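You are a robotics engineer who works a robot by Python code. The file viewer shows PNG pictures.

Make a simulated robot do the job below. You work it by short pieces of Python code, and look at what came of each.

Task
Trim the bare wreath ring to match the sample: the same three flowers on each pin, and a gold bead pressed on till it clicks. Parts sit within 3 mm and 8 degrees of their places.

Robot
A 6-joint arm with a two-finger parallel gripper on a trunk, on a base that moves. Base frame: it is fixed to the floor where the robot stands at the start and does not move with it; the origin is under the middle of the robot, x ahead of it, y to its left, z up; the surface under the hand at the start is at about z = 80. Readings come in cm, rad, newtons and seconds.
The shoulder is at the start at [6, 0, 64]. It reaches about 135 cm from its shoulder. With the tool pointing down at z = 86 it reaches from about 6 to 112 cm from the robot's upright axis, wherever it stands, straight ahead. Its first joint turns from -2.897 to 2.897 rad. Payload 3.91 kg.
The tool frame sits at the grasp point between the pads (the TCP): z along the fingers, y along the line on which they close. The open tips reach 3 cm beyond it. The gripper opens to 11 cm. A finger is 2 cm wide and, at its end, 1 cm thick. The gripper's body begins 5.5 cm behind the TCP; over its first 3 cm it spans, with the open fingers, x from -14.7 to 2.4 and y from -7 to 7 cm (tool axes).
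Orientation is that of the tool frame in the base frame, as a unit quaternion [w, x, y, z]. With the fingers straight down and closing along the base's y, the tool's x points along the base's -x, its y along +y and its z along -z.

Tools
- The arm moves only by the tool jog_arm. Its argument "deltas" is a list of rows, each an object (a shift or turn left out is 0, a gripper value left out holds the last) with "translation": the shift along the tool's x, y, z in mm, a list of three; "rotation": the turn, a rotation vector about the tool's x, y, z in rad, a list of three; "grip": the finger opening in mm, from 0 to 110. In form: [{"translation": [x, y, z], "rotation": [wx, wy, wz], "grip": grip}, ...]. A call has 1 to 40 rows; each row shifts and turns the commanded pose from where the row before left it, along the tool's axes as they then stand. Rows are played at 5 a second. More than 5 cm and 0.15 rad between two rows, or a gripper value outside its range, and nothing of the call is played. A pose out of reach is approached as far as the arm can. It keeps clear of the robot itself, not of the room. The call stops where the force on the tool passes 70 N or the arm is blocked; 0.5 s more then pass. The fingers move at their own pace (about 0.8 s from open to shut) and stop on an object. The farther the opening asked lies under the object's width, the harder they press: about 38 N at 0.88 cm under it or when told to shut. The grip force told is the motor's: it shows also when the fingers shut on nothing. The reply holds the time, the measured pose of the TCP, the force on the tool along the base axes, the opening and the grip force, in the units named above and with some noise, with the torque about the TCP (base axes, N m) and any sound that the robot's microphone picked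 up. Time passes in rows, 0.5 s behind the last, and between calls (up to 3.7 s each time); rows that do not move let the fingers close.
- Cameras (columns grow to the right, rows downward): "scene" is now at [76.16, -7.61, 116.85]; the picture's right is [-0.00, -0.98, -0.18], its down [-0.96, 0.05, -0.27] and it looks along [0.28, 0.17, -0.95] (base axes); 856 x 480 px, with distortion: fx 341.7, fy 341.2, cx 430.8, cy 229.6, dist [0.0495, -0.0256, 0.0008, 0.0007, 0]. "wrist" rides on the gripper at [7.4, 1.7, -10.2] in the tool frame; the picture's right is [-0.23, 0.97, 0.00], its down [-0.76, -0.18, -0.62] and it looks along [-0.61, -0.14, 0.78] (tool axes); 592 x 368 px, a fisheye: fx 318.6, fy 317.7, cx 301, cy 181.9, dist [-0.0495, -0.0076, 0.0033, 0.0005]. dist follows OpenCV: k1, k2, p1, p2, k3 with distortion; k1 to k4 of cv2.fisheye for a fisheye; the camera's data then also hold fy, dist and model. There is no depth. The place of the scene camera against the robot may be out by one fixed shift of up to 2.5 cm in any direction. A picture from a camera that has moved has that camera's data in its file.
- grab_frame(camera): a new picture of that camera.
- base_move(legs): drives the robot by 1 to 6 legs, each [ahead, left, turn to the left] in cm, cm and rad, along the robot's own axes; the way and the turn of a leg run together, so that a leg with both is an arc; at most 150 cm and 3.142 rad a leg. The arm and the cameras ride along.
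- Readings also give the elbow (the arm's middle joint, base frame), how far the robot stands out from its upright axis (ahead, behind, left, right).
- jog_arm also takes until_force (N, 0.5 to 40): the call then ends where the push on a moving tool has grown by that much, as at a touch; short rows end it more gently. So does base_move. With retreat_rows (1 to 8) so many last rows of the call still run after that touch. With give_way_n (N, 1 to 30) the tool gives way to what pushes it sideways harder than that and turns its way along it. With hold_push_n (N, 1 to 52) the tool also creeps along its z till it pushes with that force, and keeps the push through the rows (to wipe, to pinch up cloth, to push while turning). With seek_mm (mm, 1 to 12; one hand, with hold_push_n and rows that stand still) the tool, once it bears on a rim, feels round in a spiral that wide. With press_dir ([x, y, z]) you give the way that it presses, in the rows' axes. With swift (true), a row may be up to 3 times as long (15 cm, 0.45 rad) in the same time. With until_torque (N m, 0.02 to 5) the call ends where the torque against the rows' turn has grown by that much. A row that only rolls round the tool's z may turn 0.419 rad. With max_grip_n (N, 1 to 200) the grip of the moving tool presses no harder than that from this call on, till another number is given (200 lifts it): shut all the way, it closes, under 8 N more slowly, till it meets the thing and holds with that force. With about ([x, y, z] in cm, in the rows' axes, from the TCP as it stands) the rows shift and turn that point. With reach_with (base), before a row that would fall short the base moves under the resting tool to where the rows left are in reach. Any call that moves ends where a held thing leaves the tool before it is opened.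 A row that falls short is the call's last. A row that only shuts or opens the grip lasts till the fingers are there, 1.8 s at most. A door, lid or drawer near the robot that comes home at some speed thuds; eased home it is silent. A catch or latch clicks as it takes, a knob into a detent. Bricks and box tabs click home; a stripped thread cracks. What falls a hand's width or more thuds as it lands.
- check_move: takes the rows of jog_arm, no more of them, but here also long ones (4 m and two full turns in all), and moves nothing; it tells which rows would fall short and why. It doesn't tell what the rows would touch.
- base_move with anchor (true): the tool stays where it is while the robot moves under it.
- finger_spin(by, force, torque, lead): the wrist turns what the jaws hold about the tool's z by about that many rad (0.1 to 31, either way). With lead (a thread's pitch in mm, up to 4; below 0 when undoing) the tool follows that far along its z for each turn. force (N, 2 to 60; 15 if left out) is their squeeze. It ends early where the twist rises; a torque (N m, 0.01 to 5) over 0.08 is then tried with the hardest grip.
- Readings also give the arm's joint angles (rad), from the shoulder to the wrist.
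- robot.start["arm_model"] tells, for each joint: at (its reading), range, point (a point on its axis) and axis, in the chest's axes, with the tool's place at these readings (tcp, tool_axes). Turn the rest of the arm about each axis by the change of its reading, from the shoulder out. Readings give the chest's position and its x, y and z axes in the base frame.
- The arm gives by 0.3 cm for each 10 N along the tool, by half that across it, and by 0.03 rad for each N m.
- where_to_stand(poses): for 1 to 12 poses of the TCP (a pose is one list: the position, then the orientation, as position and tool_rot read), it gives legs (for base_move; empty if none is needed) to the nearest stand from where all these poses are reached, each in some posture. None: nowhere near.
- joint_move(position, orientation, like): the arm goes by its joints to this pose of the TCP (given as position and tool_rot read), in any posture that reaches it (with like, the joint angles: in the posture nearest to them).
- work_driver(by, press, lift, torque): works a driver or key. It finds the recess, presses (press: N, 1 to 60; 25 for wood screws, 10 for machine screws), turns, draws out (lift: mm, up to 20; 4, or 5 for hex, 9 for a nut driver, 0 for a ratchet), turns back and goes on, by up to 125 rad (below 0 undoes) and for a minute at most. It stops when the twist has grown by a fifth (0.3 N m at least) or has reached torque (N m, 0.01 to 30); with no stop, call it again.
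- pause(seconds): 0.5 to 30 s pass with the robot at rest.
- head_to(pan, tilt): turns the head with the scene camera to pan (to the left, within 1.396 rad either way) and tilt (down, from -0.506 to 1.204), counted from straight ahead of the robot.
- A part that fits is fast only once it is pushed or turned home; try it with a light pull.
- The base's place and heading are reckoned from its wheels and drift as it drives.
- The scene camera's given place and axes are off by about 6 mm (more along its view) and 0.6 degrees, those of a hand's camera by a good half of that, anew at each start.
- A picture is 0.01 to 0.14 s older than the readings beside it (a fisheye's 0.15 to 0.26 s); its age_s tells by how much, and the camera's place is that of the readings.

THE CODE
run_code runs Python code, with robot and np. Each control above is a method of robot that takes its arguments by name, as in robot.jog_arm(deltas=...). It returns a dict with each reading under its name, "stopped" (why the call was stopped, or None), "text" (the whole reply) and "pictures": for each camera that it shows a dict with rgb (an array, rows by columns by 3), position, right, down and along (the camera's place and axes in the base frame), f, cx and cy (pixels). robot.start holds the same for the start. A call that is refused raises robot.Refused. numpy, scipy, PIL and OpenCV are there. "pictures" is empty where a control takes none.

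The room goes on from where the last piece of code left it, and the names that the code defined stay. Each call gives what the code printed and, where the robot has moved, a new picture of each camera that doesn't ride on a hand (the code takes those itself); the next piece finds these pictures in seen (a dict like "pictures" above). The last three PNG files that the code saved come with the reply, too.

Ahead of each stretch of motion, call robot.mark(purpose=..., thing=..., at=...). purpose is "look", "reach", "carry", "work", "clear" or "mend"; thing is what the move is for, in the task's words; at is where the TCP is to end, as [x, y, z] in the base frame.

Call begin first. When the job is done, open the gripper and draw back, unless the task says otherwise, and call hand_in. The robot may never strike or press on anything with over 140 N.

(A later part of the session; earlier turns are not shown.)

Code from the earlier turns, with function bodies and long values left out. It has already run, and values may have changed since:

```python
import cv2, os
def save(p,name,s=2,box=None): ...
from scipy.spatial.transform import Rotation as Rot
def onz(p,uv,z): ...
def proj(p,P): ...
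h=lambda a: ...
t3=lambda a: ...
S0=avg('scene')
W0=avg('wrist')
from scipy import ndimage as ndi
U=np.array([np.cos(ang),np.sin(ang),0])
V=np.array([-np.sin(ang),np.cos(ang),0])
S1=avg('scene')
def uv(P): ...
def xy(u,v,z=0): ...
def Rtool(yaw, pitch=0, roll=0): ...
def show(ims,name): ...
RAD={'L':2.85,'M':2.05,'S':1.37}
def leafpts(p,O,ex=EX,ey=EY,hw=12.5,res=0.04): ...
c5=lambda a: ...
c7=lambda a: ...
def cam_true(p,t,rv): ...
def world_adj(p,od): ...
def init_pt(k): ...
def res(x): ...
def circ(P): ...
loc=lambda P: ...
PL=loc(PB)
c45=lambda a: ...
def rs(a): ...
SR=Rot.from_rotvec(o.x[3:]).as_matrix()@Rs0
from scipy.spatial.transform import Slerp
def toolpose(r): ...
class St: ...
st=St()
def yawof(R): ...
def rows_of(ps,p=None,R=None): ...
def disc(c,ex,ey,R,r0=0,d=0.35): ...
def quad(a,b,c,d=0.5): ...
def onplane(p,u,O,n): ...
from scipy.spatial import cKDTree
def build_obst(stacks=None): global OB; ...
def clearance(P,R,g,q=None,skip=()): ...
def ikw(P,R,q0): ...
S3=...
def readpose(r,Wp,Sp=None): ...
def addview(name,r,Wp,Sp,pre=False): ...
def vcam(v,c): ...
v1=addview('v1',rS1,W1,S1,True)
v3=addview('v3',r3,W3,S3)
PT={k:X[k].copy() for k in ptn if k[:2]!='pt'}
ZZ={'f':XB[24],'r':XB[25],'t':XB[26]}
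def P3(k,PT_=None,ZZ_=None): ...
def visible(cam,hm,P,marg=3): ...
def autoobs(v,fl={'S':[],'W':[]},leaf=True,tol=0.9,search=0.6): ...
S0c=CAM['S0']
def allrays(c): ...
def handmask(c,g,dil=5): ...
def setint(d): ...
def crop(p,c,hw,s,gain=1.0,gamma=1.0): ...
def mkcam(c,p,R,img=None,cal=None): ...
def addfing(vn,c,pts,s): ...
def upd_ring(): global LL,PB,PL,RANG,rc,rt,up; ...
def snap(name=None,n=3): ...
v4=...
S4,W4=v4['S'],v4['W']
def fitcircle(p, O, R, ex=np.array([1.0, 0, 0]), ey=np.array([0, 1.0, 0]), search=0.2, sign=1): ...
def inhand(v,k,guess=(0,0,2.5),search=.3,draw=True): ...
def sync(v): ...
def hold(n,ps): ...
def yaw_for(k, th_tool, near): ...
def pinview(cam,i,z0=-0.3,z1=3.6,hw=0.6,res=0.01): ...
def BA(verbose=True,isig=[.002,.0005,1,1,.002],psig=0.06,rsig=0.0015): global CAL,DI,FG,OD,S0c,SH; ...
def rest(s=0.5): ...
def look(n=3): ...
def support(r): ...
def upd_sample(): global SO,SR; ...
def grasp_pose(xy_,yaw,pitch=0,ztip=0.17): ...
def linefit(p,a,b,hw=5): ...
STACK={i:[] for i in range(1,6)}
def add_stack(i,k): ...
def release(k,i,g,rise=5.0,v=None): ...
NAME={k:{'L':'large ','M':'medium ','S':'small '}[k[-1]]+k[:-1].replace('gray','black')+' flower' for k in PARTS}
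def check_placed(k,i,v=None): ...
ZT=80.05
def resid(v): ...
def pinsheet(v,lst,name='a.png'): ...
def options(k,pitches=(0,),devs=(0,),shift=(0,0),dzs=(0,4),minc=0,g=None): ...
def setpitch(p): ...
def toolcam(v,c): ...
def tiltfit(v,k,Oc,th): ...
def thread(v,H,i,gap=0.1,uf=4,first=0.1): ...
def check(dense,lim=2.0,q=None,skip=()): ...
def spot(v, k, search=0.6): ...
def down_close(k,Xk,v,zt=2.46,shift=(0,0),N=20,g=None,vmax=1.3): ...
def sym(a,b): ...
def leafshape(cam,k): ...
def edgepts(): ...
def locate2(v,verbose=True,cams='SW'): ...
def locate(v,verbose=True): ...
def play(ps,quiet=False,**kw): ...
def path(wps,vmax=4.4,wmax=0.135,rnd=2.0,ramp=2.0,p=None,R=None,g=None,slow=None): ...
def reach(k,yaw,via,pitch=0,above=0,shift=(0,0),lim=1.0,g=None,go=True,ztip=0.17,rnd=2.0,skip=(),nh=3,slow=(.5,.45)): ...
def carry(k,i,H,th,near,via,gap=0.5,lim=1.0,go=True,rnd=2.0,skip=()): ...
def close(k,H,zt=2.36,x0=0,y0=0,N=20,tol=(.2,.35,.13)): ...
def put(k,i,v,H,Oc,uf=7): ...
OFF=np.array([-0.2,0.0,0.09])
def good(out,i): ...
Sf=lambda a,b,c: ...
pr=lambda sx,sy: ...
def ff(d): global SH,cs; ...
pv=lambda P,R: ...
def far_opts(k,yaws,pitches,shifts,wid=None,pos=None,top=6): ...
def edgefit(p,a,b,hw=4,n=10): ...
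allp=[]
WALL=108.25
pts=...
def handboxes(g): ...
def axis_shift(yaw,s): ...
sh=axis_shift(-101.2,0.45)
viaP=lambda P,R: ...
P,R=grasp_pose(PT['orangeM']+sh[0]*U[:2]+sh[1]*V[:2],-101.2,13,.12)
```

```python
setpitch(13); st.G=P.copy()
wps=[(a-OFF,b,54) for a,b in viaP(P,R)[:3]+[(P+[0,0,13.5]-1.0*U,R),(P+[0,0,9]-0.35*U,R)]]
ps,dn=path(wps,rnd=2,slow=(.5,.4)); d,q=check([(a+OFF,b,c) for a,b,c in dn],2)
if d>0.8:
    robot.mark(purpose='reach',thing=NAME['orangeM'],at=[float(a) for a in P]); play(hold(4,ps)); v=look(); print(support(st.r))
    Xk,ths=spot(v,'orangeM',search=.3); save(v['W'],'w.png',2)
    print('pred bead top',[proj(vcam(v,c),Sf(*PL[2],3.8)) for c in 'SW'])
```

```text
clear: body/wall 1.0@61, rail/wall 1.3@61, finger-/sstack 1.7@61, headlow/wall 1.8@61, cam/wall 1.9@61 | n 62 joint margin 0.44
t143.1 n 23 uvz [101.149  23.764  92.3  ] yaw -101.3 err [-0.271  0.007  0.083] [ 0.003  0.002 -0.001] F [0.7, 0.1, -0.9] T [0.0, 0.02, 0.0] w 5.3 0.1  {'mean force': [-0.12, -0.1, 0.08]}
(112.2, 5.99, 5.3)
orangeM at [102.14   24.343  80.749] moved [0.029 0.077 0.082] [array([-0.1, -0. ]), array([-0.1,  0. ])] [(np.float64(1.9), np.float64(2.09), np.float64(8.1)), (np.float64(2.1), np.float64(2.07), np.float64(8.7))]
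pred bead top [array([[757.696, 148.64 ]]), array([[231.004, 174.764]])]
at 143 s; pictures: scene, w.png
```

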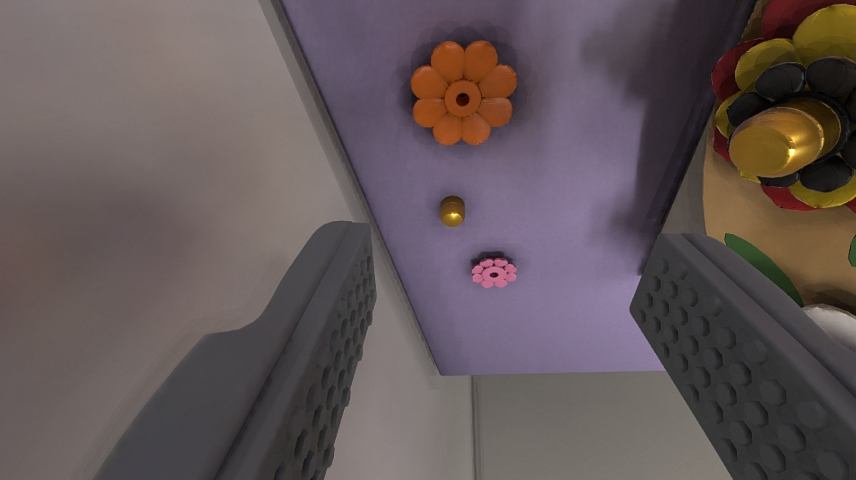

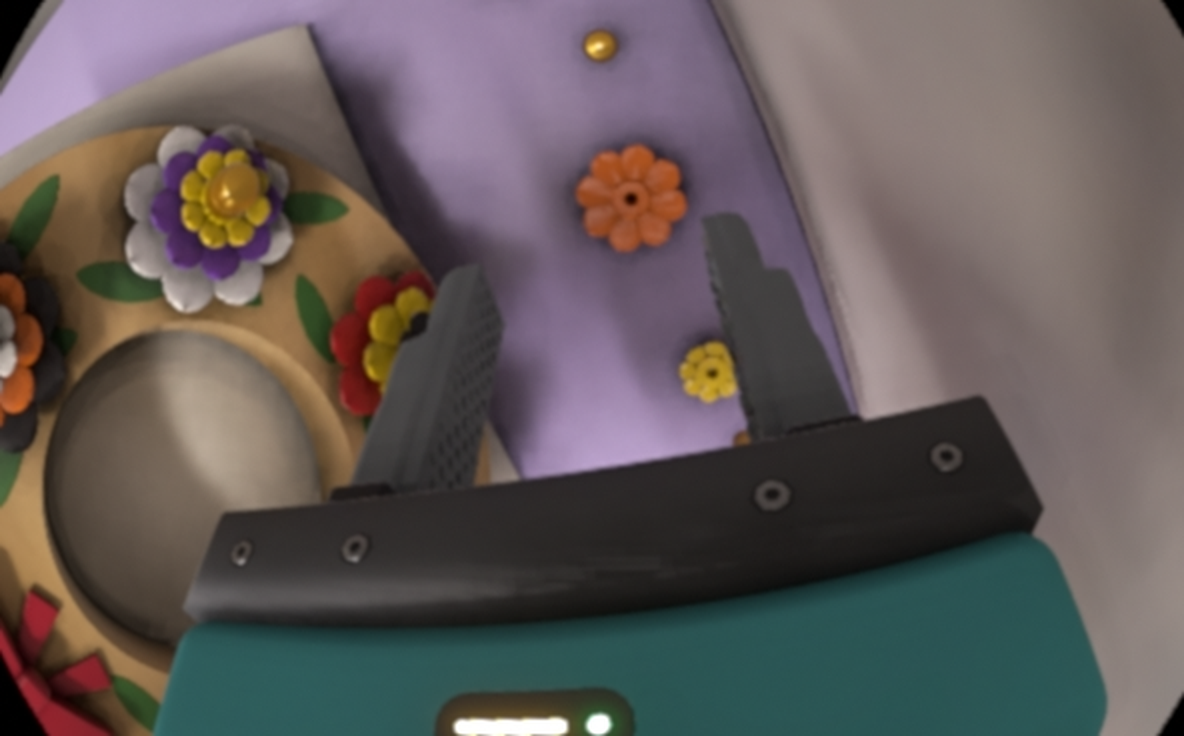

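```python
def guarded_down(Xk,v,shift,stop=1.2,zt=2.42,uf=3,lat=2.0):
    low=0.95*abs(np.tan(np.radians(st.pitch))); des=Xk+shift[0]*U+shift[1]*V-v['R']@np.array([0,0,zt+low])+[0,0,stop]; d=des-v['p']; print('d',d,'des',uv(des))
    ps,dn=path([(st.p+np.r_[d[:2],max(-lat,d[2]*.5)],None,None),(st.p+d,None,None)],vmax=.5,rnd=.3,ramp=1)
    r=play(hold(3,ps),until_force=uf); return look()
v=guarded_down(Xk,v,sh)
Xk,ths=spot(v,'orangeM',search=.3); print('in tool',(Xk-v['p'])@v['R']@st.Rf); save(v['W'],'w.png',2)
```

```text
d [ 0.36  -0.009 -7.724] des [101.585  23.843  84.52 ]
t147.3 n 20 uvz [101.593  23.839  84.64 ] yaw -101.3 err [-0.181  0.006  0.147] [ 0.003  0.002 -0.001] F [-0.1, 0.3, 0.2] T [-0.02, -0.02, 0.03] w 5.3 0.0  {'mean force': [-0.1, 0.02, -0.2]}
orangeM at [102.173  24.336  80.717] moved [0.06  0.064 0.049] [array([-0.1, -0. ]), array([-0.,  0.])] [(np.float64(2.1), np.float64(2.13), np.float64(7.6)), (np.float64(2.3), np.float64(2.07), np.float64(7.8))]
in tool [0.618 0.436 3.844]
at 147 s; pictures: scene, w.png
```

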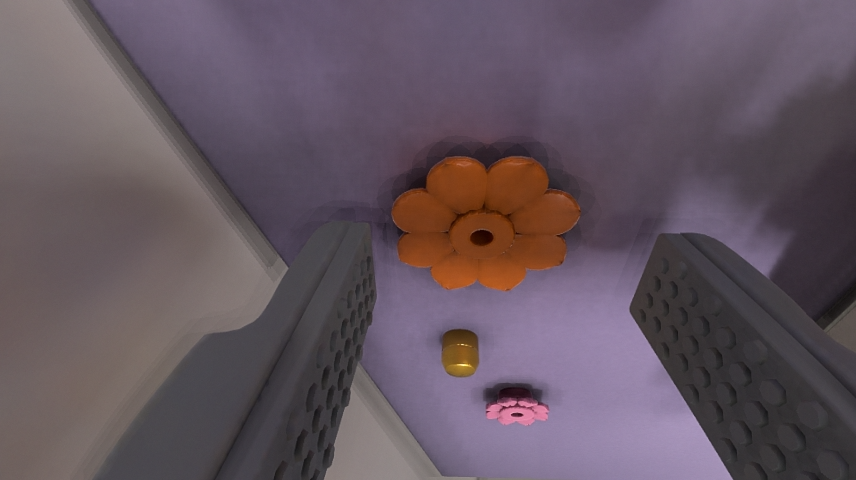

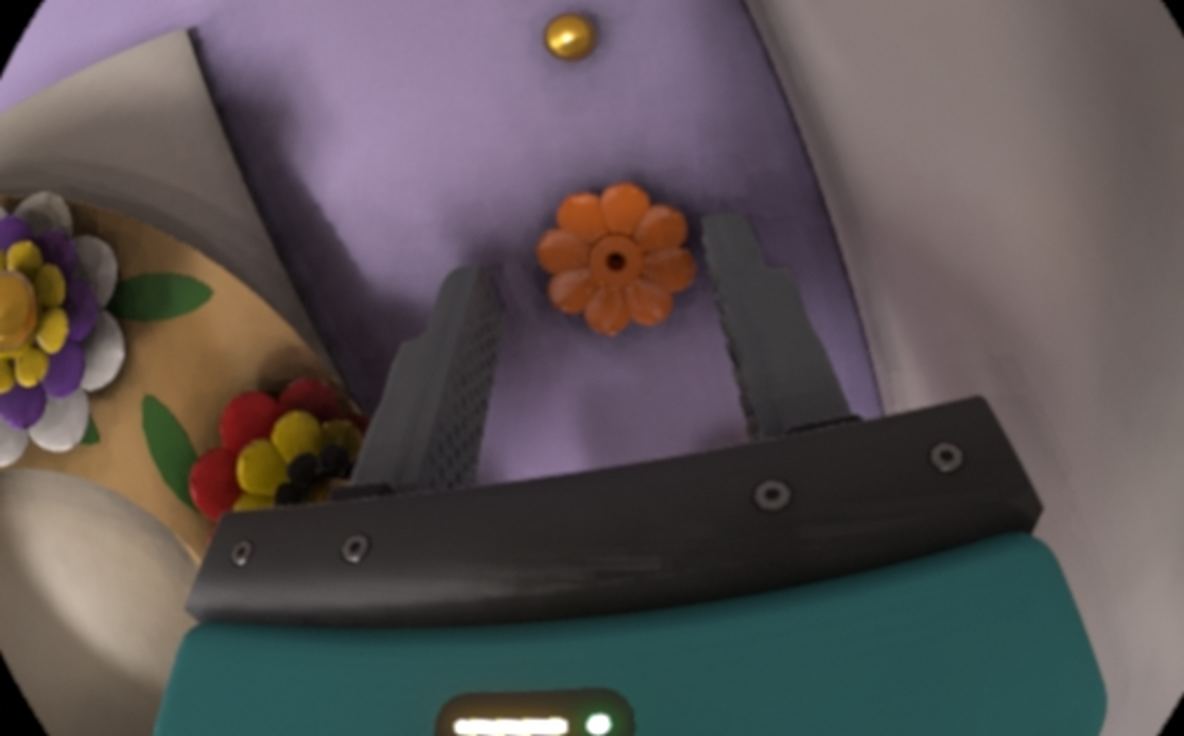

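```python
def last_close(k,Xk,v,shift,zt=2.42,N=20):
    low=0.95*abs(np.tan(np.radians(st.pitch))); des=Xk+shift[0]*U+shift[1]*V-v['R']@np.array([0,0,zt+low]); d=des-v['p']; print('d',d)
    ps,dn=path([(st.p+d,None,None)],vmax=.45,ramp=1)
    r=play(hold(1,ps)+[(ps[-1][0],st.R,0)],max_grip_n=N); v=look()
    H,Oc,ths=inhand(v,k,st.Rf.T@np.array([0,0,zt+low])-[0,0,.12],search=.3); st.tilt=tiltfit(v,k,Oc,ths[0][0]); st.th=np.mean([ths[0][0],ths[1][0],np.degrees(st.tilt[5])]); return H,Oc,ths
H,Oc,ths=last_close('orangeM',Xk,v,sh)
```

```text
d [-0.005  0.029 -1.273]
t149.6 n 6 uvz [101.569  23.641  83.13 ] yaw -101.1 err [-0.236 -0.212 -0.09 ] [ 0.002 -0.001  0.001] F [0.3, 0.1, -0.5] T [-0.04, -0.03, -0.04] w 3.85 18.7  {'mean force': [0.07, 0.19, -0.05]}
orangeM hole [0.745 0.008 2.328] [array([0.1, 0. ]), array([ 0., -0.])] outline [0.73  0.007 2.445] [array([0., 0.]), array([ 0., -0.])] [(np.float64(20.6), np.float64(2.11)), (np.float64(20.2), np.float64(2.07))]
  tilt deg [1.7 1.7] centre [0.723 0.009 2.463] th 20.6 R 2.08
at 150 s; pictures: scene
```

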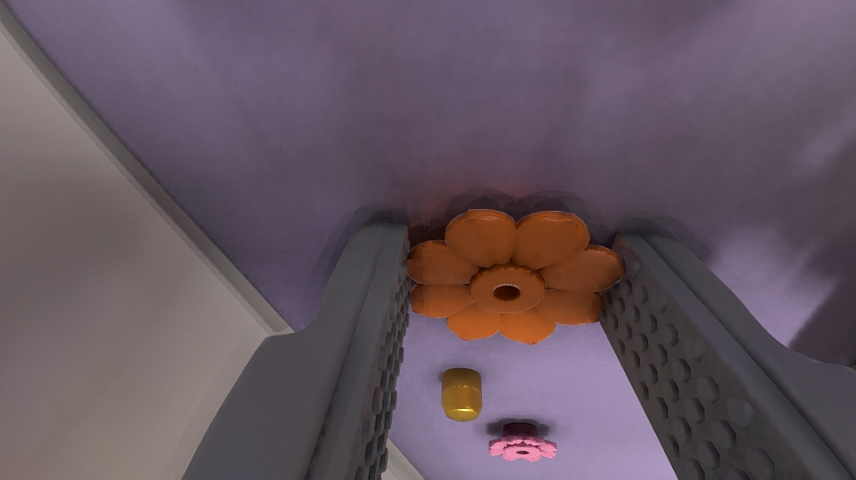

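```python
SLOW0=None
def path(wps,vmax=4.4,wmax=0.135,rnd=2.0,ramp=2.0,p=None,R=None,g=None,slow=None):
    p=st.p if p is None else p; R=st.R if R is None else R; g=st.g if g is None else g
    Q=[np.r_[p,0,g]]; Rs=[R]
    for i,(P,Rn,gn) in enumerate(wps):
        Rs.append(Rs[-1] if Rn is None else Rn); Q.append(np.r_[P,i+1,Q[-1][4] if gn is None else gn])
    Q=np.array(Q); sl=Slerp(np.arange(len(Rs)),Rot.from_matrix(np.array(Rs))); D=[Q[0]]
    for i in range(len(Q)-1):
        a=Rot.from_matrix(Rs[i+1]@Rs[i].T).magnitude(); n=max(2,int(np.hypot(np.linalg.norm(Q[i+1,:3]-Q[i,:3]),a*15)/0.05))
        D+=list(np.linspace(Q[i],Q[i+1],n+1)[1:])
    D=np.array(D)
    if rnd>0 and len(wps)>1:
        k=min(int(3*rnd/0.05),len(D)-1); Pd=np.vstack([2*D[0]-D[1:k+1][::-1],D,2*D[-1]-D[-k-1:-1][::-1]])
        D=ndi.gaussian_filter1d(Pd,k/3.01,axis=0,truncate=3)[k:-k]; D[0]=Q[0];D[-1]=Q[-1]
    RR=sl(np.clip(D[:,3],0,len(Rs)-1)); dl=np.linalg.norm(np.diff(D[:,:3],axis=0),axis=1); vm=vmax*np.ones(len(dl))
    if slow: vm=np.minimum(vm,slow[0]+slow[1]*np.cumsum(dl[::-1])[::-1])
    if SLOW0: vm=np.minimum(vm,SLOW0[0]+SLOW0[1]*np.cumsum(dl))
    ds=np.maximum(dl/vm,(RR[1:]*RR[:-1].inv()).magnitude()/wmax)+1e-9
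    s=np.r_[0,np.cumsum(ds)]; n=max(1,int(np.ceil(s[-1])))
    while True:
        w=np.minimum(1,(np.arange(n)+.7)/ramp)
        if not slow: w=np.minimum(w,(n-np.arange(n)-.3)/ramp)
        if w.sum()>=s[-1]: break
        n+=1
    t=np.cumsum(w)/w.sum()*s[-1]; E=np.array([np.interp(t,s,D[:,j]) for j in range(5)]).T
    return [(e[:3],Rr,e[4]) for e,Rr in zip(E,sl(np.clip(E[:,3],0,len(Rs)-1)).as_matrix())],[(d[:3],Rr,d[4]) for d,Rr in zip(D[::20],RR[::20].as_matrix())]+[(Q[-1,:3],Rs[-1],Q[-1,4])]
SLOW0=(.7,.16); b=st.p+OFF
pv=lambda P,R:[(b+[0,0,6.5]-.1*U,None),(b+[0,0,13]-1.6*U,None),(xy(99.5,8,97),None),(xy(92,-5,95.5),R),(P+[0,0,3],R)]
out=carry('orangeM',5,H,st.th,-95,pv,lim=0.4,rnd=2); SLOW0=None
if out and good(out,5): v,H,Oc=out; ok=put('orangeM',5,v,H,Oc); print(ok)
```

```text
yaw -91.9
clear: rail/sstack 0.5@0, headup/sstack 0.5@1, body/wall 0.6@0, headlow/sstack 0.6@2, rail/wall 1.0@0, froot-/sstack 1.2@5, headlow/wall 1.5@0, cam/wall 1.6@0, finger-/sstack 1.6@7, headup/wall 1.7@0, headlow/sring 1.9@0, wrist/wall 2.0@0, finger+/pins 2.0@63, finger-/pins 2.0@63, neck/sstack 2.0@1, body/sstack 2.4@0 | n 64 joint margin 0.55
held part clear 2.6 pins
t155.3 n 28 uvz [ 79.906 -14.412  89.63 ] yaw -91.9 err [-0.217 -0.239  0.072] [ 0.001 -0.003 -0.001] F [0.6, 0.2, 0.3] T [-0.02, 0.03, 0.0] w 3.85 18.8  {'mean force': [-0.07, -0.04, -0.22]}
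locate2 [('S', 150, 11), ('W', 103, 9)] d [-0.054  0.057 -0.084] [-0.365  1.946 -5.719] [ 0.014 -0.016] rms 0.66
orangeM hole [0.746 0.006 2.334] [array([-0.2, -0. ]), array([-0.1,  0. ])] outline [0.738 0.018 2.478] [array([0.8, 0.1]), array([ 0.3, -0.1])] [(np.float64(22.3), np.float64(2.09)), (np.float64(20.3), np.float64(2.08))]
  tilt deg [2.  1.9] centre [0.741 0.007 2.478] th 20.1 R 2.09
pin in tool [ 0.874 -0.064  3.593]
d [-0.044  0.145 -2.519]
t157.6 n 10 uvz [ 79.867 -14.155  87.09 ] yaw -91.9 err [-0.164 -0.124  0.051] [ 0.001 -0.003 -0.001] F [1.4, -0.1, 1.8] T [0.04, -0.05, -0.01] w 3.85 18.8  
  tilt deg [1.7 1.2] centre [0.734 0.009 2.467] th 20.7 R 2.09
True
at 158 s; pictures: scene
```

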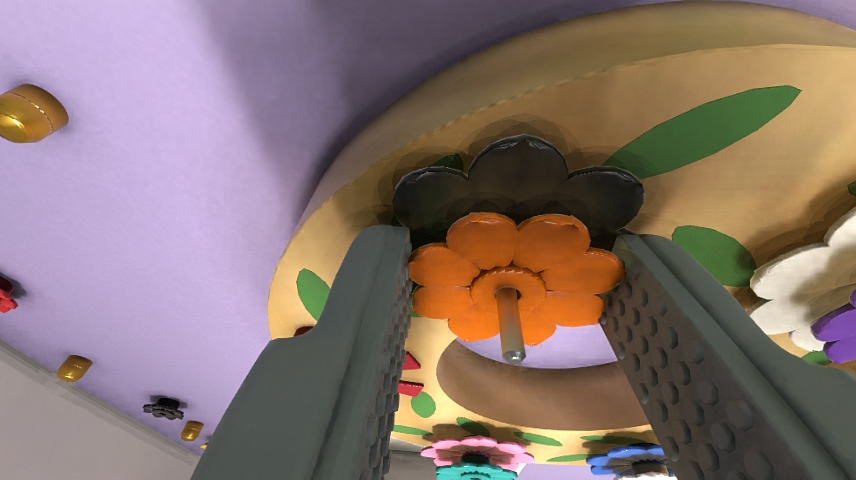

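```python
r=release('orangeM',5,44,rise=4); check_placed('orangeM',5)
for k,ys in {'pinkS':(-93,),'yellowS':(-93,),'blackS':(-74,-119,-164),'redS':(-113,-158),'whiteS':(85,130,175,-95,-140)}.items(): far_opts(k,ys,(-20,-10,0,10,15,20),(0,.4,.8,1.1),top=6)
```

```text
t159.3 n 4 uvz [ 79.735 -14.262  90.87 ] yaw -92.1 err [-0.314 -0.204 -0.169] [ 0.003 -0.002 -0.003] F [0.7, 0.4, -0.5] T [0.03, 0.0, -0.01] w 4.41 0.1  
orangeM on pin 5 offset [0.011 0.101] angle err -1.5 R 2.13
pinkS
   -93/-10/s0.8: body/wall 0.94 headlow/sstack 0.98 headup/sstack 1.22
   -93/-20/s0.8: body/wall 0.81 headlow/sstack 0.99 headup/wall 1.25
   -93/-20/s1.1: headlow/sstack 0.69 body/wall 1.11 headup/wall 1.55
   -93/0/s0.4: body/wall 0.68 headup/sstack 0.99 rail/wall 1.18
   -93/-10/s1.1: headlow/sstack 0.68 headup/sstack 1.05 body/wall 1.24
   -93/0/s0.8: headup/sstack 0.60 headlow/sstack 0.98 body/wall 1.08
yellowS
   -93/20/s1.1: body/wall 0.98 body/sstack 1.33 headlow/wall 1.39
   -93/15/s1.1: body/wall 0.93 body/sstack 0.95 headlow/wall 1.38
   -93/10/s1.1: body/wall 0.88 body/sstack 0.94 headlow/wall 1.35
   -93/0/s1.1: body/wall 0.78 body/sstack 0.94 rail/wall 1.28
   -93/20/s0.8: body/wall 0.68 headlow/wall 1.09 rail/wall 1.13
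   -93/-10/s1.1: body/wall 0.64 body/sstack 0.94 headup/wall 1.13
blackS
   -119/20/s1.1: cam/wall 1.60 body/wall 2.53 rail/wall 2.58
   -119/20/s0.8: cam/wall 1.33 body/wall 2.27 rail/wall 2.32
   -164/20/s1.1: cam/wall 1.00 headlow/board 1.62 headup/board 2.04
   -119/20/s0.4: cam/wall 0.99 body/wall 1.92 rail/wall 1.97
   -119/15/s1.1: cam/wall 0.99 body/wall 2.08 rail/wall 2.20
   -164/20/s0.8: cam/wall 0.92 headlow/board 1.71 headup/board 2.15
redS
   -158/20/s1.1: cam/wall 0.62 finger+/wall 3.92 neck/ring 4.18
   -158/20/s0.8: cam/wall 0.52 finger+/wall 3.92 neck/ring 4.20
   -158/20/s0.4: cam/wall 0.38 finger+/wall 3.92 headup/sheet 3.95
   -158/20/s0.0: cam/wall 0.25 headup/sheet 3.56 finger+/wall 3.92
   -113/0/s1.1: cam/wall -0.10 body/wall 0.47 rail/wall 0.87
   -158/15/s1.1: cam/wall -0.30 finger+/wall 3.89 rail/wall 4.11
whiteS
   130/15/s0.0: cam/sheet 0.90 rail/wall 1.42 body/wall 1.46
   130/10/s0.0: body/wall 0.87 rail/wall 0.94 cam/wall 1.00
   130/10/s0.4: cam/sheet 0.82 body/wall 1.17 rail/wall 1.24
   130/20/s0.0: cam/sheet 0.70 rail/wall 1.92 body/wall 2.06
   130/15/s0.4: cam/sheet 0.53 rail/wall 1.73 body/wall 1.76
   130/10/s0.8: cam/sheet 0.51 body/sheet 1.04 wrist/sheet 1.12
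at 159 s; pictures: scene
```

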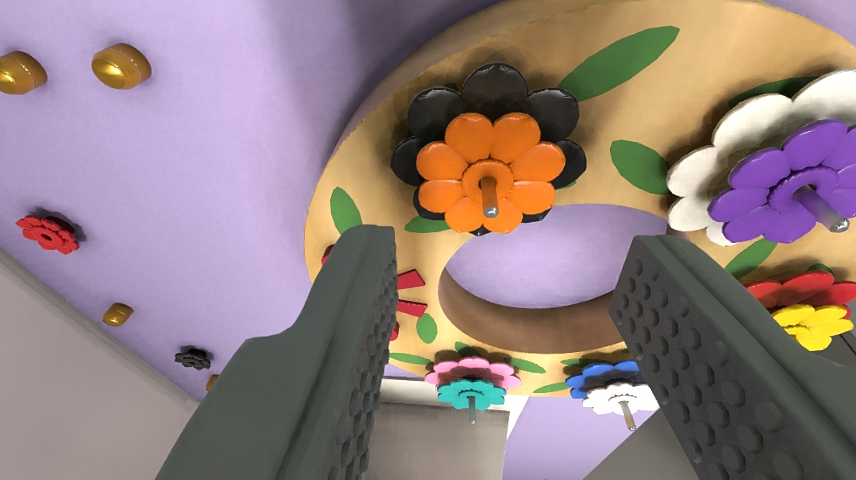

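```python
sh=axis_shift(-119.3,0.4)
v=reach('blackS',-119.3,lambda P,R:[(xy(92,-3,92),Rtool(-110,18)),(P+[0,0,6]-1.2*U,R)],pitch=20,above=2,shift=sh,g=43,lim=0.8,ztip=.12,nh=4)
if v: Xk,ths=spot(v,'blackS',search=.3); print(support(st.r))
```

```text
clear: cam/wall 1.0@35, body/wall 1.9@36, rail/wall 2.0@36, finger-/pins 2.2@2 | n 37 joint margin 0.57
t162.6 n 16 uvz [101.238   6.536  85.05 ] yaw -119.5 err [-0.212 -0.047 -0.174] [ 0.002  0.    -0.003] F [0.7, 0.3, 0.5] T [-0.01, -0.03, -0.01] w 4.41 0.0  {'mean force': [0.37, 0.18, -0.15]}
blackS at [102.096   7.21   80.674] moved [ 0.05  -0.002  0.006] [array([-0.5, -0. ]), array([-0.2,  0. ])] [(np.float64(27.8), np.float64(1.41), np.float64(8.8)), (np.float64(27.8), np.float64(1.4), np.float64(7.8))]
(129.2, 5.85, 4.41)
at 163 s; pictures: scene
```

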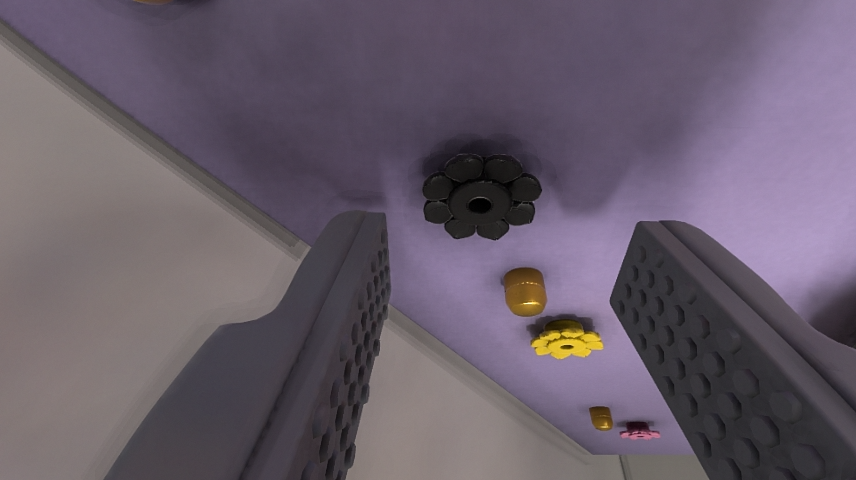

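```python
def last_close(k,Xk,v,shift,zt=2.42,N=20,vmax=.8):
    low=0.95*abs(np.tan(np.radians(st.pitch))); des=Xk+shift[0]*U+shift[1]*V-v['R']@np.array([0,0,zt+low]); d=des-v['p']; print('d',d)
    ps,dn=path([(st.p+np.r_[d[:2],d[2]*.4],None,None),(st.p+d,None,None)],vmax=vmax,ramp=1,rnd=.2)
    r=play(hold(1,ps)+[(ps[-1][0],st.R,0)],max_grip_n=N); v=look()
    H,Oc,ths=inhand(v,k,st.Rf.T@np.array([0,0,zt+low])-[0,0,.12],search=.3); st.tilt=tiltfit(v,k,Oc,ths[0][0]); st.th=np.median([ths[0][0],ths[1][0],np.degrees(st.tilt[5])]); return H,Oc,ths
H,Oc,ths=last_close('blackS',Xk,v,sh)
def held_ok(k,H,Oc):
    w={'S':(2.4,2.85),'M':(3.6,4.1)}[k[-1]]
    return w[0]<st.r['grip_width']<w[1] and np.linalg.norm(H[:2]-Oc[:2])<.06 and np.abs(np.degrees(st.tilt[3:5])).max()<3.5
if held_ok('blackS',H,Oc):
    b=st.p+OFF; out=carry('blackS',3,H,st.th,-115,lambda P,R:[(b+[0,0,9]-2.5*U-1*V,None),(xy(80,-6,93),R),(P+[0,0,2.8],R)],lim=0.8)
    if out: v,H,Oc=out; print(good(out,3))
```

```text
d [ 0.069  0.069 -1.8  ]
t165.0 n 5 uvz [101.373   6.47   83.44 ] yaw -119.5 err [-0.161 -0.206  0.016] [ 0.002  0.    -0.003] F [-0.5, 0.8, 1.1] T [-0.01, -0.01, 0.0] w 2.5 18.3  {'mean force': [0.16, -0.1, -0.24]}
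blackS hole [0.887 0.002 2.594] [array([-0.2, -0. ]), array([-0.1,  0. ])] outline [0.879 0.012 2.673] [array([-0.3, -0. ]), array([-0.1,  0. ])] [(np.float64(21.2), np.float64(1.39)), (np.float64(22.8), np.float64(1.39))]
  tilt deg [-0.4  0. ] centre [0.891 0.005 2.685] th 21.3 R 1.38
yaw -113.6
clear: cam/wall 0.9@0, finger+/pins 1.5@47, finger-/pins 1.5@47, body/wall 1.9@0, rail/wall 1.9@0, finger-/stacks 2.3@47, finger+/stacks 2.3@47 | n 48 joint margin 0.31
held part clear 2.6 pins
t168.7 n 18 uvz [67.409 -6.697 89.78 ] yaw -113.6 err [-0.108 -0.076 -0.044] [-0.    -0.003 -0.   ] F [0.0, 0.7, -0.5] T [-0.01, -0.01, -0.03] w 2.51 18.7  {'mean force': [0.23, 0.41, -0.05]}
locate2 [('S', 104, 10), ('W', 93, 8)] d [-0.026  0.081  0.001] [ 0.143  1.33  -4.549] [ 0.014 -0.012] rms 0.70
blackS hole [0.768 0.024 2.514] [array([-0.2, -0. ]), array([-0.1,  0. ])] outline [0.896 0.004 2.734] [array([-0.1, -0. ]), array([-0.,  0.])] [(np.float64(21.2), np.float64(1.4)), (np.float64(22.5), np.float64(1.34))]
  tilt deg [0.7 4. ] centre [ 0.877 -0.016  2.75 ] th 22.7 R 1.37
pin in tool [ 0.818 -0.019  3.829]
False
at 169 s; pictures: scene
```

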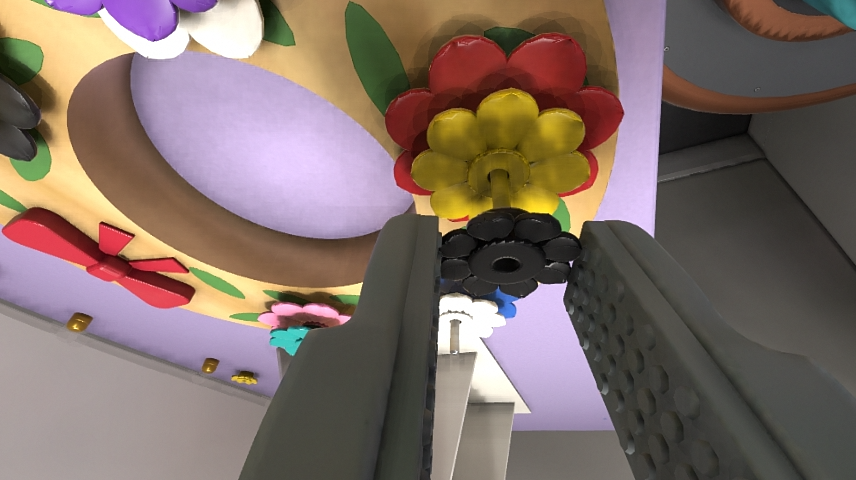

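```python
cS,cW=toolcam(v,'S'),toolcam(v,'W'); H0=np.array([0.887,0.002,2.594])
print(fitcircle(cS,H0,.25,search=.08),fitcircle(cW,H0,.25,search=.08))
def ov(cam,H,c,hw,s):
    im=crop(cam,c,hw,s,1,.55); x0,y0=int(c[0])-hw,int(c[1])-hw; a=np.radians(np.arange(0,360,12))
    for R_,z in ((.25,0),(.72,0)):
        for u in proj(cam,H+np.c_[R_*np.cos(a),R_*np.sin(a),z+0*a]): cv2.circle(im,(int((u[0]-x0+.5)*s),int((u[1]-y0+.5)*s)),1,(0,255,0),-1)
    return im
show([ov(cS,H0,proj(cS,H0)[0],75,4),ov(cW,H0,proj(cW,H0)[0],37,8)],'a.png')
```

```text
(array([ 0.887, -0.004,  2.594]), np.float64(0.2515781524015346), np.float64(10.5945743776947)) (array([ 0.759, -0.009,  2.594]), np.float64(0.2394604519565509), np.float64(9.197651004994569))
at 169 s; pictures: a.png
```

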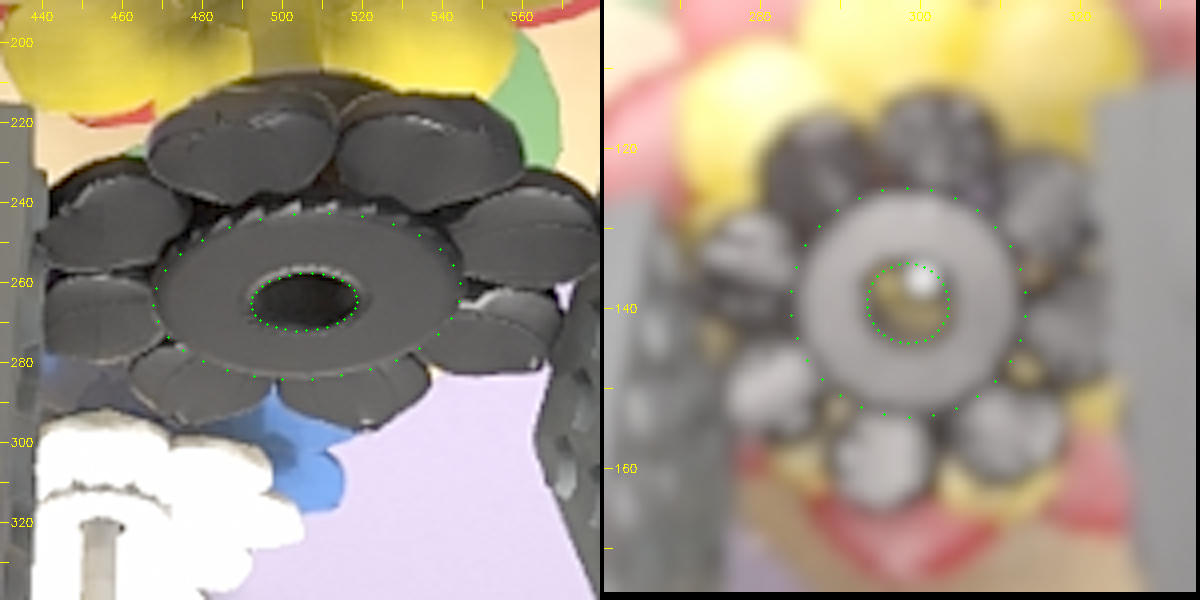

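```python
def put(k,i,v,H,Oc,uf=7):
    Hm=np.r_[(H[:2]+Oc[:2])/2,H[2]]; r=thread(v,Hm,i,uf=uf); v=look(); x_=tiltfit(v,k,Oc,st.th)
    return (not r['stopped']) and np.abs(np.degrees(x_[3:5])).max()<6 and abs(x_[2]-Oc[2])<.15
ok=put('blackS',3,v,H0,np.array([0.885,0.008,2.68])); print(ok)
```

```text
d [-0.057 -0.043 -1.708]
t170.6 n 8 uvz [67.329 -6.703 88.19 ] yaw -113.6 err [-0.13  -0.023  0.074] [ 0.001 -0.005 -0.001] F [0.2, -0.2, 1.2] T [-0.01, 0.01, 0.03] w 2.51 18.3  
  tilt deg [-0.2  1.2] centre [ 0.88  -0.002  2.697] th 21.9 R 1.36
True
at 171 s; pictures: scene
```

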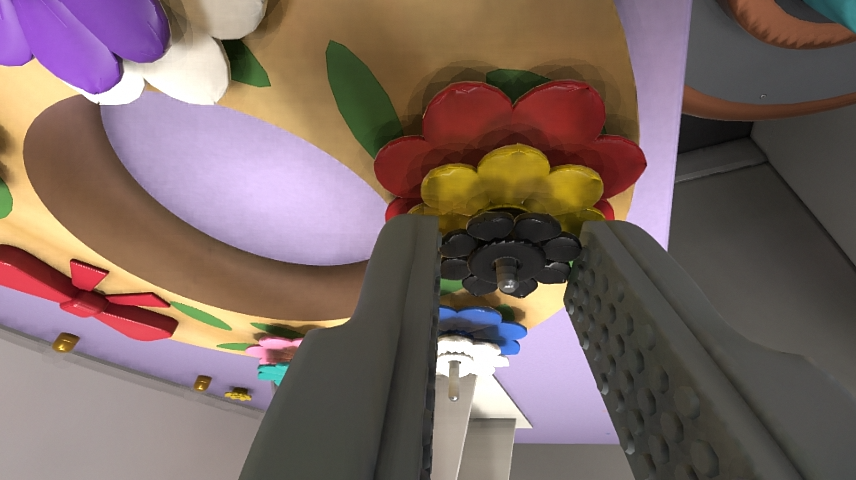

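```python
r=release('blackS',3,40,rise=3.5); check_placed('blackS',3)
sh=axis_shift(-93.3,0.95)
v=reach('yellowS',-93.3,lambda P,R:[(xy(88,-3,95),Rtool(-98,15)),(xy(99.5,4,96),R),(P+[0,0,11]-.5*U-1*V,R),(P+[0,0,6],R)],pitch=15,above=1.6,shift=sh,g=54,lim=0.6,ztip=.12,nh=3,slow=(.4,.25))
if v: Xk,ths=spot(v,'yellowS',search=.3); print(support(st.r))
```

```text
t172.1 n 4 uvz [67.221 -6.672 91.47 ] yaw -113.6 err [-0.23   0.027 -0.146] [-0.    -0.003 -0.   ] F [0.4, -0.3, 0.3] T [0.01, 0.01, 0.03] w 4.0 0.2  
blackS on pin 3 offset [0.049 0.083] angle err -1.5 R 1.43
clear: body/wall 0.8@56, body/sstack 1.1@57, rail/wall 1.2@57, headlow/wall 1.2@56, headup/wall 1.3@56, rail/sstack 1.6@56, wrist/wall 2.3@57 | n 58 joint margin 0.34
t176.6 n 22 uvz [101.348  15.516  84.68 ] yaw -93.4 err [-0.248 -0.119 -0.144] [ 0.004  0.003 -0.001] F [-0.2, -0.1, -0.3] T [0.03, -0.01, 0.0] w 5.34 0.1  {'mean force': [-0.08, -0.22, 0.0]}
yellowS at [102.361  16.315  80.67 ] moved [0.008 0.042 0.002] [array([-0., -0.]), array([-0.,  0.])] [(np.float64(8.0), np.float64(1.42), np.float64(8.5)), (np.float64(8.3), np.float64(1.37), np.float64(9.9))]
(104.4, 5.95, 5.34)
at 177 s; pictures: scene
```

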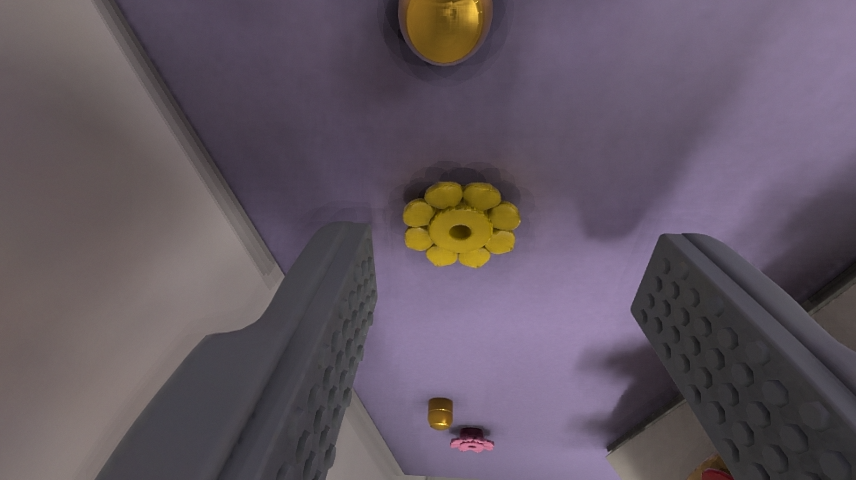

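```python
def recheck(v,k,H,Oc):
    # has the held flower stayed where it was measured?
    hc,hr,s=fitcircle(toolcam(v,'S'),H,.25,search=.12); print('hole now',hc-H,round(hr,2)); return np.linalg.norm(hc-H)<.06
def carry(k,i,H,th,near,via,gap=0.5,lim=1.0,go=True,rnd=2.0,skip=(),Oc=None):
    y=yaw_for(k,th,near); R=Rtool(y,st.pitch); n=len(STACK[i])
    Pt=np.r_[PT['pb%d'%i],ZZ['t']+0.1+gap]-R@st.Rf@np.array([H[0],H[1],H[2]+0.8])
    wps=[(a-OFF,b,None) for a,b in via(Pt,R)]+[(Pt-OFF,R,None)]
    ps,dn=path(wps,rnd=rnd,slow=(.35,.4)); print('yaw %.1f'%y); d,q=check([(a+OFF,b,st.r['grip_width']*10) for a,b,c in dn],2.0,skip=skip)
    m=(9,'')
    for a,b,c in dn[1:-1]:
        if np.linalg.norm(a+OFF-Pt)<2: continue
        b=b@st.Rf; pts=a+OFF+b@np.array([H[0],H[1],H[2]+.8]); pts=np.vstack([disc(pts-b[:,2]*.7,b[:,0],b[:,1],RAD[k[-1]],d=.8),pts[None]]); m=min([m]+[(T.query(pts)[0].min(),n_) for n_,(_,T) in OB.items()])
    print('held part clear %.1f %s'%m)
    if d>lim and m[0]>0.8 and go:
        robot.mark(purpose='carry',thing=NAME[k]+' to its pin',at=[float(Pt[0]),float(Pt[1]),float(Pt[2]-gap-3.1+0.8*n)])
        play(hold(3,ps)); v=locate(look()); same=recheck(v,k,H,Oc); e=(P3('pt%d'%i)-v['p'])@v['R']@st.Rf; print('pin in tool',e,'hole',H)
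        return v,same and np.linalg.norm(e[:2]-H[:2])<.25
OFF=np.array([-0.2,-0.05,0.0])
sh=axis_shift(-93.3,0.7); H,Oc,ths=last_close('yellowS',Xk,v,sh,zt=2.40)
if held_ok('yellowS',H,Oc):
    b=st.p+OFF; SLOW0=(.8,.2)
    out=carry('yellowS',4,H,st.th,-85,lambda P,R:[(b+[0,0,5]-.3*U-.5*V,None),(b+[0,0,11]-1.5*U-4*V,None),(xy(95,-2,95),None),(P+[0,0,2.8],R)],lim=0.4); SLOW0=None
    if out and out[1]: v=out[0]; ok=put('yellowS',4,v,H,Oc); print(ok)
```

```text
d [ 0.253  0.071 -1.462]
t179.1 n 5 uvz [101.69   15.642  83.42 ] yaw -93.2 err [-0.142 -0.13   0.058] [0.003 0.002 0.002] F [-0.3, 0.6, 1.1] T [0.01, 0.0, 0.0] w 2.52 18.8  {'mean force': [0.19, -0.07, 0.18]}
yellowS hole [ 0.717 -0.002  2.55 ] [array([0.3, 0. ]), array([ 0.1, -0. ])] outline [ 0.709 -0.01   2.673] [array([0.5, 0.1]), array([ 0.2, -0.1])] [(np.float64(21.9), np.float64(1.42)), (np.float64(22.2), np.float64(1.38))]
  tilt deg [0.3 2.5] centre [0.699 0.005 2.674] th 22.1 R 1.39
yaw -67.8
clear: body/wall 0.5@0, rail/wall 1.0@0, headlow/wall 1.0@0, headup/wall 1.1@0, body/sstack 1.3@0, finger-/pins 1.5@57, finger+/pins 1.5@57, rail/sstack 1.7@2 | n 58 joint margin 0.47
held part clear 2.8 pins
t184.2 n 25 uvz [ 71.991 -13.693  89.82 ] yaw -67.8 err [-0.161 -0.059 -0.05 ] [ 0.002 -0.002 -0.001] F [-0.3, 0.5, -0.1] T [0.01, 0.01, -0.01] w 2.5 18.2  {'mean force': [0.04, 0.03, -0.48]}
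locate2 [('S', 125, 11), ('W', 88, 8)] d [-0.006  0.028  0.004] [-1.095  0.589 -6.093] [ 0.013 -0.01 ] rms 0.61
hole now [-0.016  0.005  0.   ] 0.25
pin in tool [ 0.76  -0.006  3.891] hole [ 0.717 -0.002  2.55 ]
d [-0.009  0.047 -1.813]
t186.0 n 8 uvz [ 71.973 -13.706  88.08 ] yaw -67.8 err [-0.172 -0.116  0.023] [ 0.002  0.001 -0.001] F [0.4, 0.1, 1.9] T [0.03, 0.03, 0.0] w 2.5 18.2  
  tilt deg [1.3 3. ] centre [0.71  0.009 2.683] th 22.2 R 1.40
True
at 186 s; pictures: scene
```

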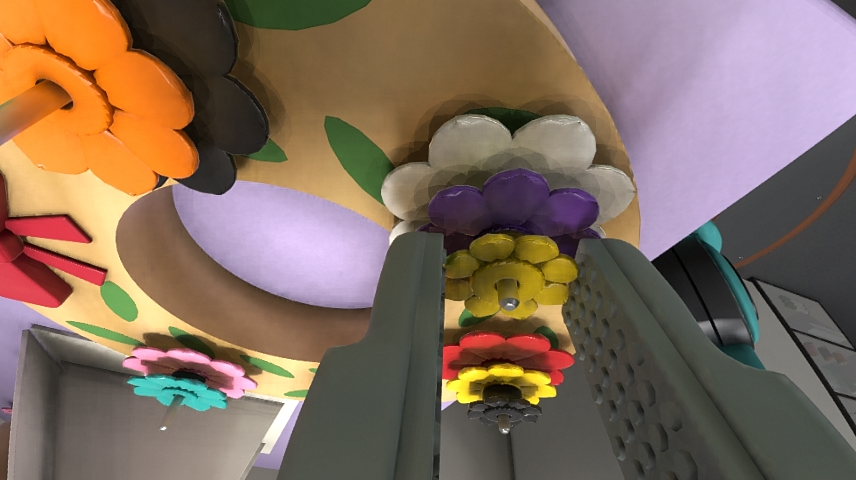

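```python
r=release('yellowS',4,40,rise=3.5); check_placed('yellowS',4)
sh=axis_shift(-92.7,0.6)
v=reach('pinkS',-92.7,lambda P,R:[(xy(90,-4,95),Rtool(-85,5)),(xy(99.8,6,99),R),(P+[0,0,15]-.8*U-2*V,R),(P+[0,0,7],R)],pitch=-8,above=1.6,shift=sh,g=47,lim=0.6,ztip=.12,nh=3,slow=(.4,.25))
if v: Xk,ths=spot(v,'pinkS',search=.3); print(support(st.r))
```

```text
t187.7 n 4 uvz [ 71.674 -13.631  91.41 ] yaw -67.8 err [-0.452  0.014 -0.147] [ 0.002  0.001 -0.001] F [-0.6, -1.0, 1.0] T [0.03, 0.03, 0.02] w 4.04 0.1  
yellowS on pin 4 offset [-0.04   0.115] angle err -0.6 R 1.43
clear: body/wall 0.8@78, headup/sstack 1.2@79, headlow/sstack 1.2@75, headup/wall 1.3@79, rail/wall 1.3@77, headlow/wall 1.3@78, wrist/wall 2.2@77 | n 80 joint margin 0.50
t193.6 n 27 uvz [101.144  35.532  84.78 ] yaw -92.8 err [-0.23  -0.006 -0.093] [-0.    -0.002 -0.001] F [0.8, 0.1, 0.2] T [-0.01, -0.02, 0.0] w 4.65 0.0  {'mean force': [0.22, 0.18, -0.18]}
pinkS at [101.792  35.142  80.734] moved [0.034 0.024 0.067] [array([0.1, 0. ]), array([ 0.1, -0. ])] [(np.float64(7.4), np.float64(1.4), np.float64(8.2)), (np.float64(7.7), np.float64(1.39), np.float64(7.4))]
(104.2, 6.94, 4.65)
at 194 s; pictures: scene
```

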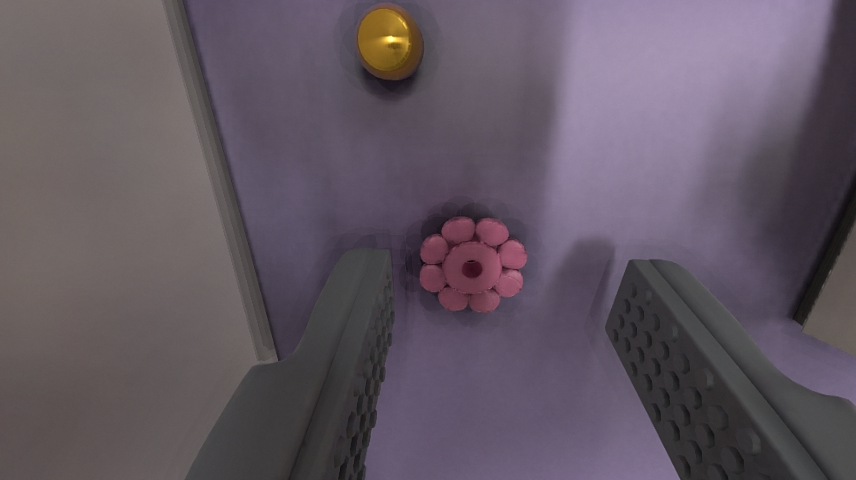

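```python
H,Oc,ths=last_close('pinkS',Xk,v,sh,zt=2.42)
if held_ok('pinkS',H,Oc):
    b=st.p+OFF; SLOW0=(.8,.2)
    out=carry('pinkS',2,H,st.th,-25,lambda P,R:[(b+[0,0,7],None),(b+[0,0,15.5]-1.0*U-2*V,None),(xy(99.5,5,99),None),(xy(90,-3,97),Rtool(-60,-8)),(xy(77,-2,94),R),(P+[0,0,2.8],R)],lim=0.5); SLOW0=None
    if out and out[1]: v=out[0]; ok=put('pinkS',2,v,H,Oc); print(ok)
```

```text
d [ 0.003  0.015 -1.527]
t196.1 n 5 uvz [101.181  35.386  83.23 ] yaw -92.8 err [-0.222 -0.171 -0.116] [-0.002  0.004 -0.002] F [-0.5, -0.6, -0.4] T [0.01, 0.01, 0.01] w 2.52 18.9  {'mean force': [0.12, 0.15, 0.02]}
pinkS hole [-0.243  0.001  2.424] [array([0., 0.]), array([ 0., -0.])] outline [-0.245  0.009  2.52 ] [array([0.4, 0.1]), array([ 0.2, -0.1])] [(np.float64(22.7), np.float64(1.4)), (np.float64(22.2), np.float64(1.4))]
  tilt deg [1.  0.6] centre [-0.248  0.019  2.52 ] th 22.3 R 1.40
yaw -22.6
clear: body/wall 0.8@0, headlow/sstack 1.2@4, headup/sstack 1.2@0, headup/wall 1.3@2, rail/wall 1.3@0, headlow/wall 1.3@0, finger+/pins 1.4@86, finger-/pins 1.4@86 | n 87 joint margin 0.31
held part clear 2.4 pins
t203.0 n 33 uvz [71.415  1.386 89.71 ] yaw -22.9 err [-0.226 -0.146 -0.034] [-0.002 -0.002 -0.004] F [0.7, -0.7, -0.3] T [0.05, -0.03, -0.04] w 2.47 18.3  {'mean force': [0.05, -0.22, 0.06]}
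locate2 [('S', 73, 6), ('W', 120, 10)] d [0.03  0.022 0.004] [-0.172 -0.85  -5.3  ] [ 0.019 -0.014] rms 0.62
hole now [0.005 0.    0.   ] 0.26
pin in tool [-0.22   0.065  3.775] hole [-0.243  0.001  2.424]
d [ 0.015  0.063 -1.823]
t204.9 n 8 uvz [71.305  1.325 87.98 ] yaw -22.9 err [-0.361 -0.249  0.059] [-0.003 -0.004 -0.004] F [-0.2, -0.3, 2.4] T [0.01, 0.0, 0.01] w 2.47 18.3  
  tilt deg [-1.1 -0.3] centre [-0.211 -0.014  2.542] th 22.7 R 1.39
True
at 205 s; pictures: scene
```

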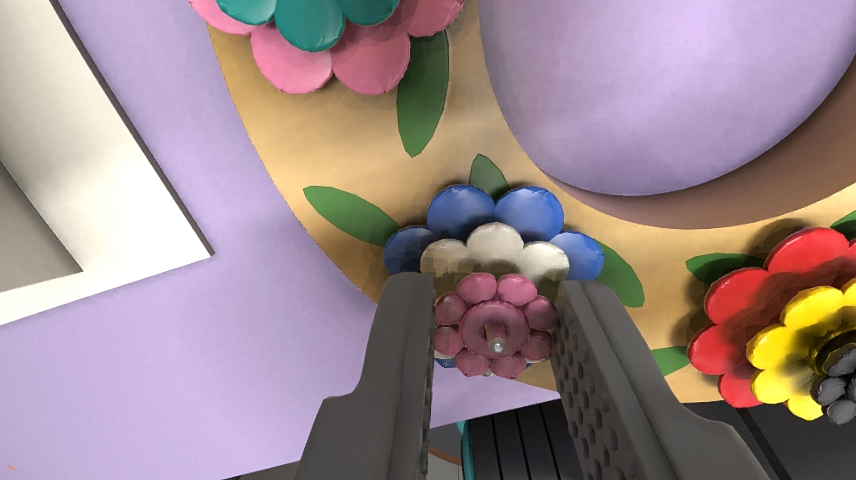

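```python
r=release('pinkS',2,40,rise=3.5); check_placed('pinkS',2)
def handboxes(g):
    w=g/20
    return {'finger+':([-1,w,.8],[1,w+1.15,3]),'finger-':([-1,-w-1.15,.8],[1,-w,3]),'froot+':([-1.1,w,-7],[1.1,w+1.6,.8]),'froot-':([-1.1,-w-1.6,-7],[1.1,-w,.8]),
     'rail':([-2.35,-5.6,-7.5],[2.35,5.6,-5.55]),'body':([-2.2,-6.1,-13],[2.2,6.1,-7.5]),'wrist':([-4.5,-4.5,-25],[4.5,4.5,-13]),'cam':([2.4,0,-13],[9.15,3.6,-9.2]),
     'headlow':([-7,-4.8,-8],[-2,5.8,-2.7]),'headup':([-7.5,-5.2,-16.5],[-2,5.8,-8]),'neck':([-11,-3.7,-17],[-2,3.7,-8])}
for k,ys in {'redS':(-68,-113,-158),'whiteS':(-95,-140,-178)}.items(): far_opts(k,ys,(-20,0,10,15,20,24),(0,.5,1.),top=7)
for k,ys in {'redS':(67,112,157),'whiteS':(85,130,160)}.items(): far_opts(k,ys,(0,10,15,20,24),(0,.5,1.),top=7)
```

```text
t206.5 n 4 uvz [71.416  1.437 91.47 ] yaw -22.9 err [-0.231 -0.159  0.049] [-0.002 -0.002 -0.004] F [0.2, -0.3, 0.3] T [0.02, -0.01, 0.0] w 4.01 0.1  
pinkS on pin 2 offset [-0.078  0.062] angle err -0.9 R 1.40
redS
   -158/24/s1.0: cam/wall 1.75 neck/ring 3.23 finger+/wall 3.95
   -158/24/s0.5: cam/wall 1.55 neck/ring 3.24 headup/sheet 3.83
   -158/24/s0.0: cam/wall 1.37 neck/ring 3.28 headup/sheet 3.34
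   -158/20/s1.0: cam/wall 0.80 finger+/wall 3.92 neck/ring 4.18
   -158/20/s0.5: cam/wall 0.59 finger+/wall 3.92 headup/sheet 4.04
   -158/20/s0.0: cam/wall 0.41 headup/sheet 3.56 finger+/wall 3.92
   -113/0/s1.0: cam/wall 0.05 body/wall 0.39 rail/wall 0.78
whiteS
   -178/20/s1.0: body/sheet 0.44 headlow/sheet 0.69 headup/sheet 0.71
   -178/24/s1.0: body/sheet 0.44 headlow/sheet 0.69 headup/sheet 0.70
   -178/15/s1.0: cam/wall -0.03 body/sheet 0.46 headlow/sheet 0.71
   -178/15/s0.5: cam/wall -0.04 body/sheet -0.04 headlow/sheet 0.21
   -178/20/s0.5: body/sheet -0.05 headlow/sheet 0.19 headup/sheet 0.21
   -178/24/s0.5: body/sheet -0.06 headlow/sheet 0.19 headup/sheet 0.20
   -95/-20/s1.0: neck/sheet -0.49 body/wall 0.07 headup/wall 0.61
redS
   157/24/s1.0: cam/wall 3.13 neck/ring 3.23 finger-/wall 3.91
   157/24/s0.5: cam/wall 2.94 neck/ring 3.23 finger-/wall 3.91
   157/24/s0.0: cam/wall 2.74 neck/ring 3.24 finger-/wall 3.91
   157/20/s1.0: cam/wall 2.17 finger-/wall 3.88 neck/ring 4.18
   112/24/s1.0: body/wall 2.02 rail/wall 2.13 froot-/wall 2.81
   157/20/s0.5: cam/wall 1.98 finger-/wall 3.88 neck/ring 4.18
   157/20/s0.0: cam/wall 1.79 finger-/wall 3.88 neck/ring 4.21
whiteS
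   130/24/s0.0: cam/sheet 1.50 rail/wall 2.32 body/wall 2.53
   130/15/s0.0: cam/sheet 1.09 rail/wall 1.42 body/wall 1.46
   130/24/s0.5: cam/sheet 1.08 rail/wall 2.70 rail/sheet 2.88
   130/20/s0.0: cam/sheet 0.95 rail/wall 1.92 body/wall 2.06
   160/24/s0.0: body/sheet 0.92 rail/sheet 1.63 cam/sheet 2.06
   130/10/s0.5: cam/sheet 0.91 body/wall 1.25 body/sheet 1.25
   130/10/s0.0: body/wall 0.87 rail/wall 0.94 wrist/wall 1.25
at 206 s; pictures: scene
```

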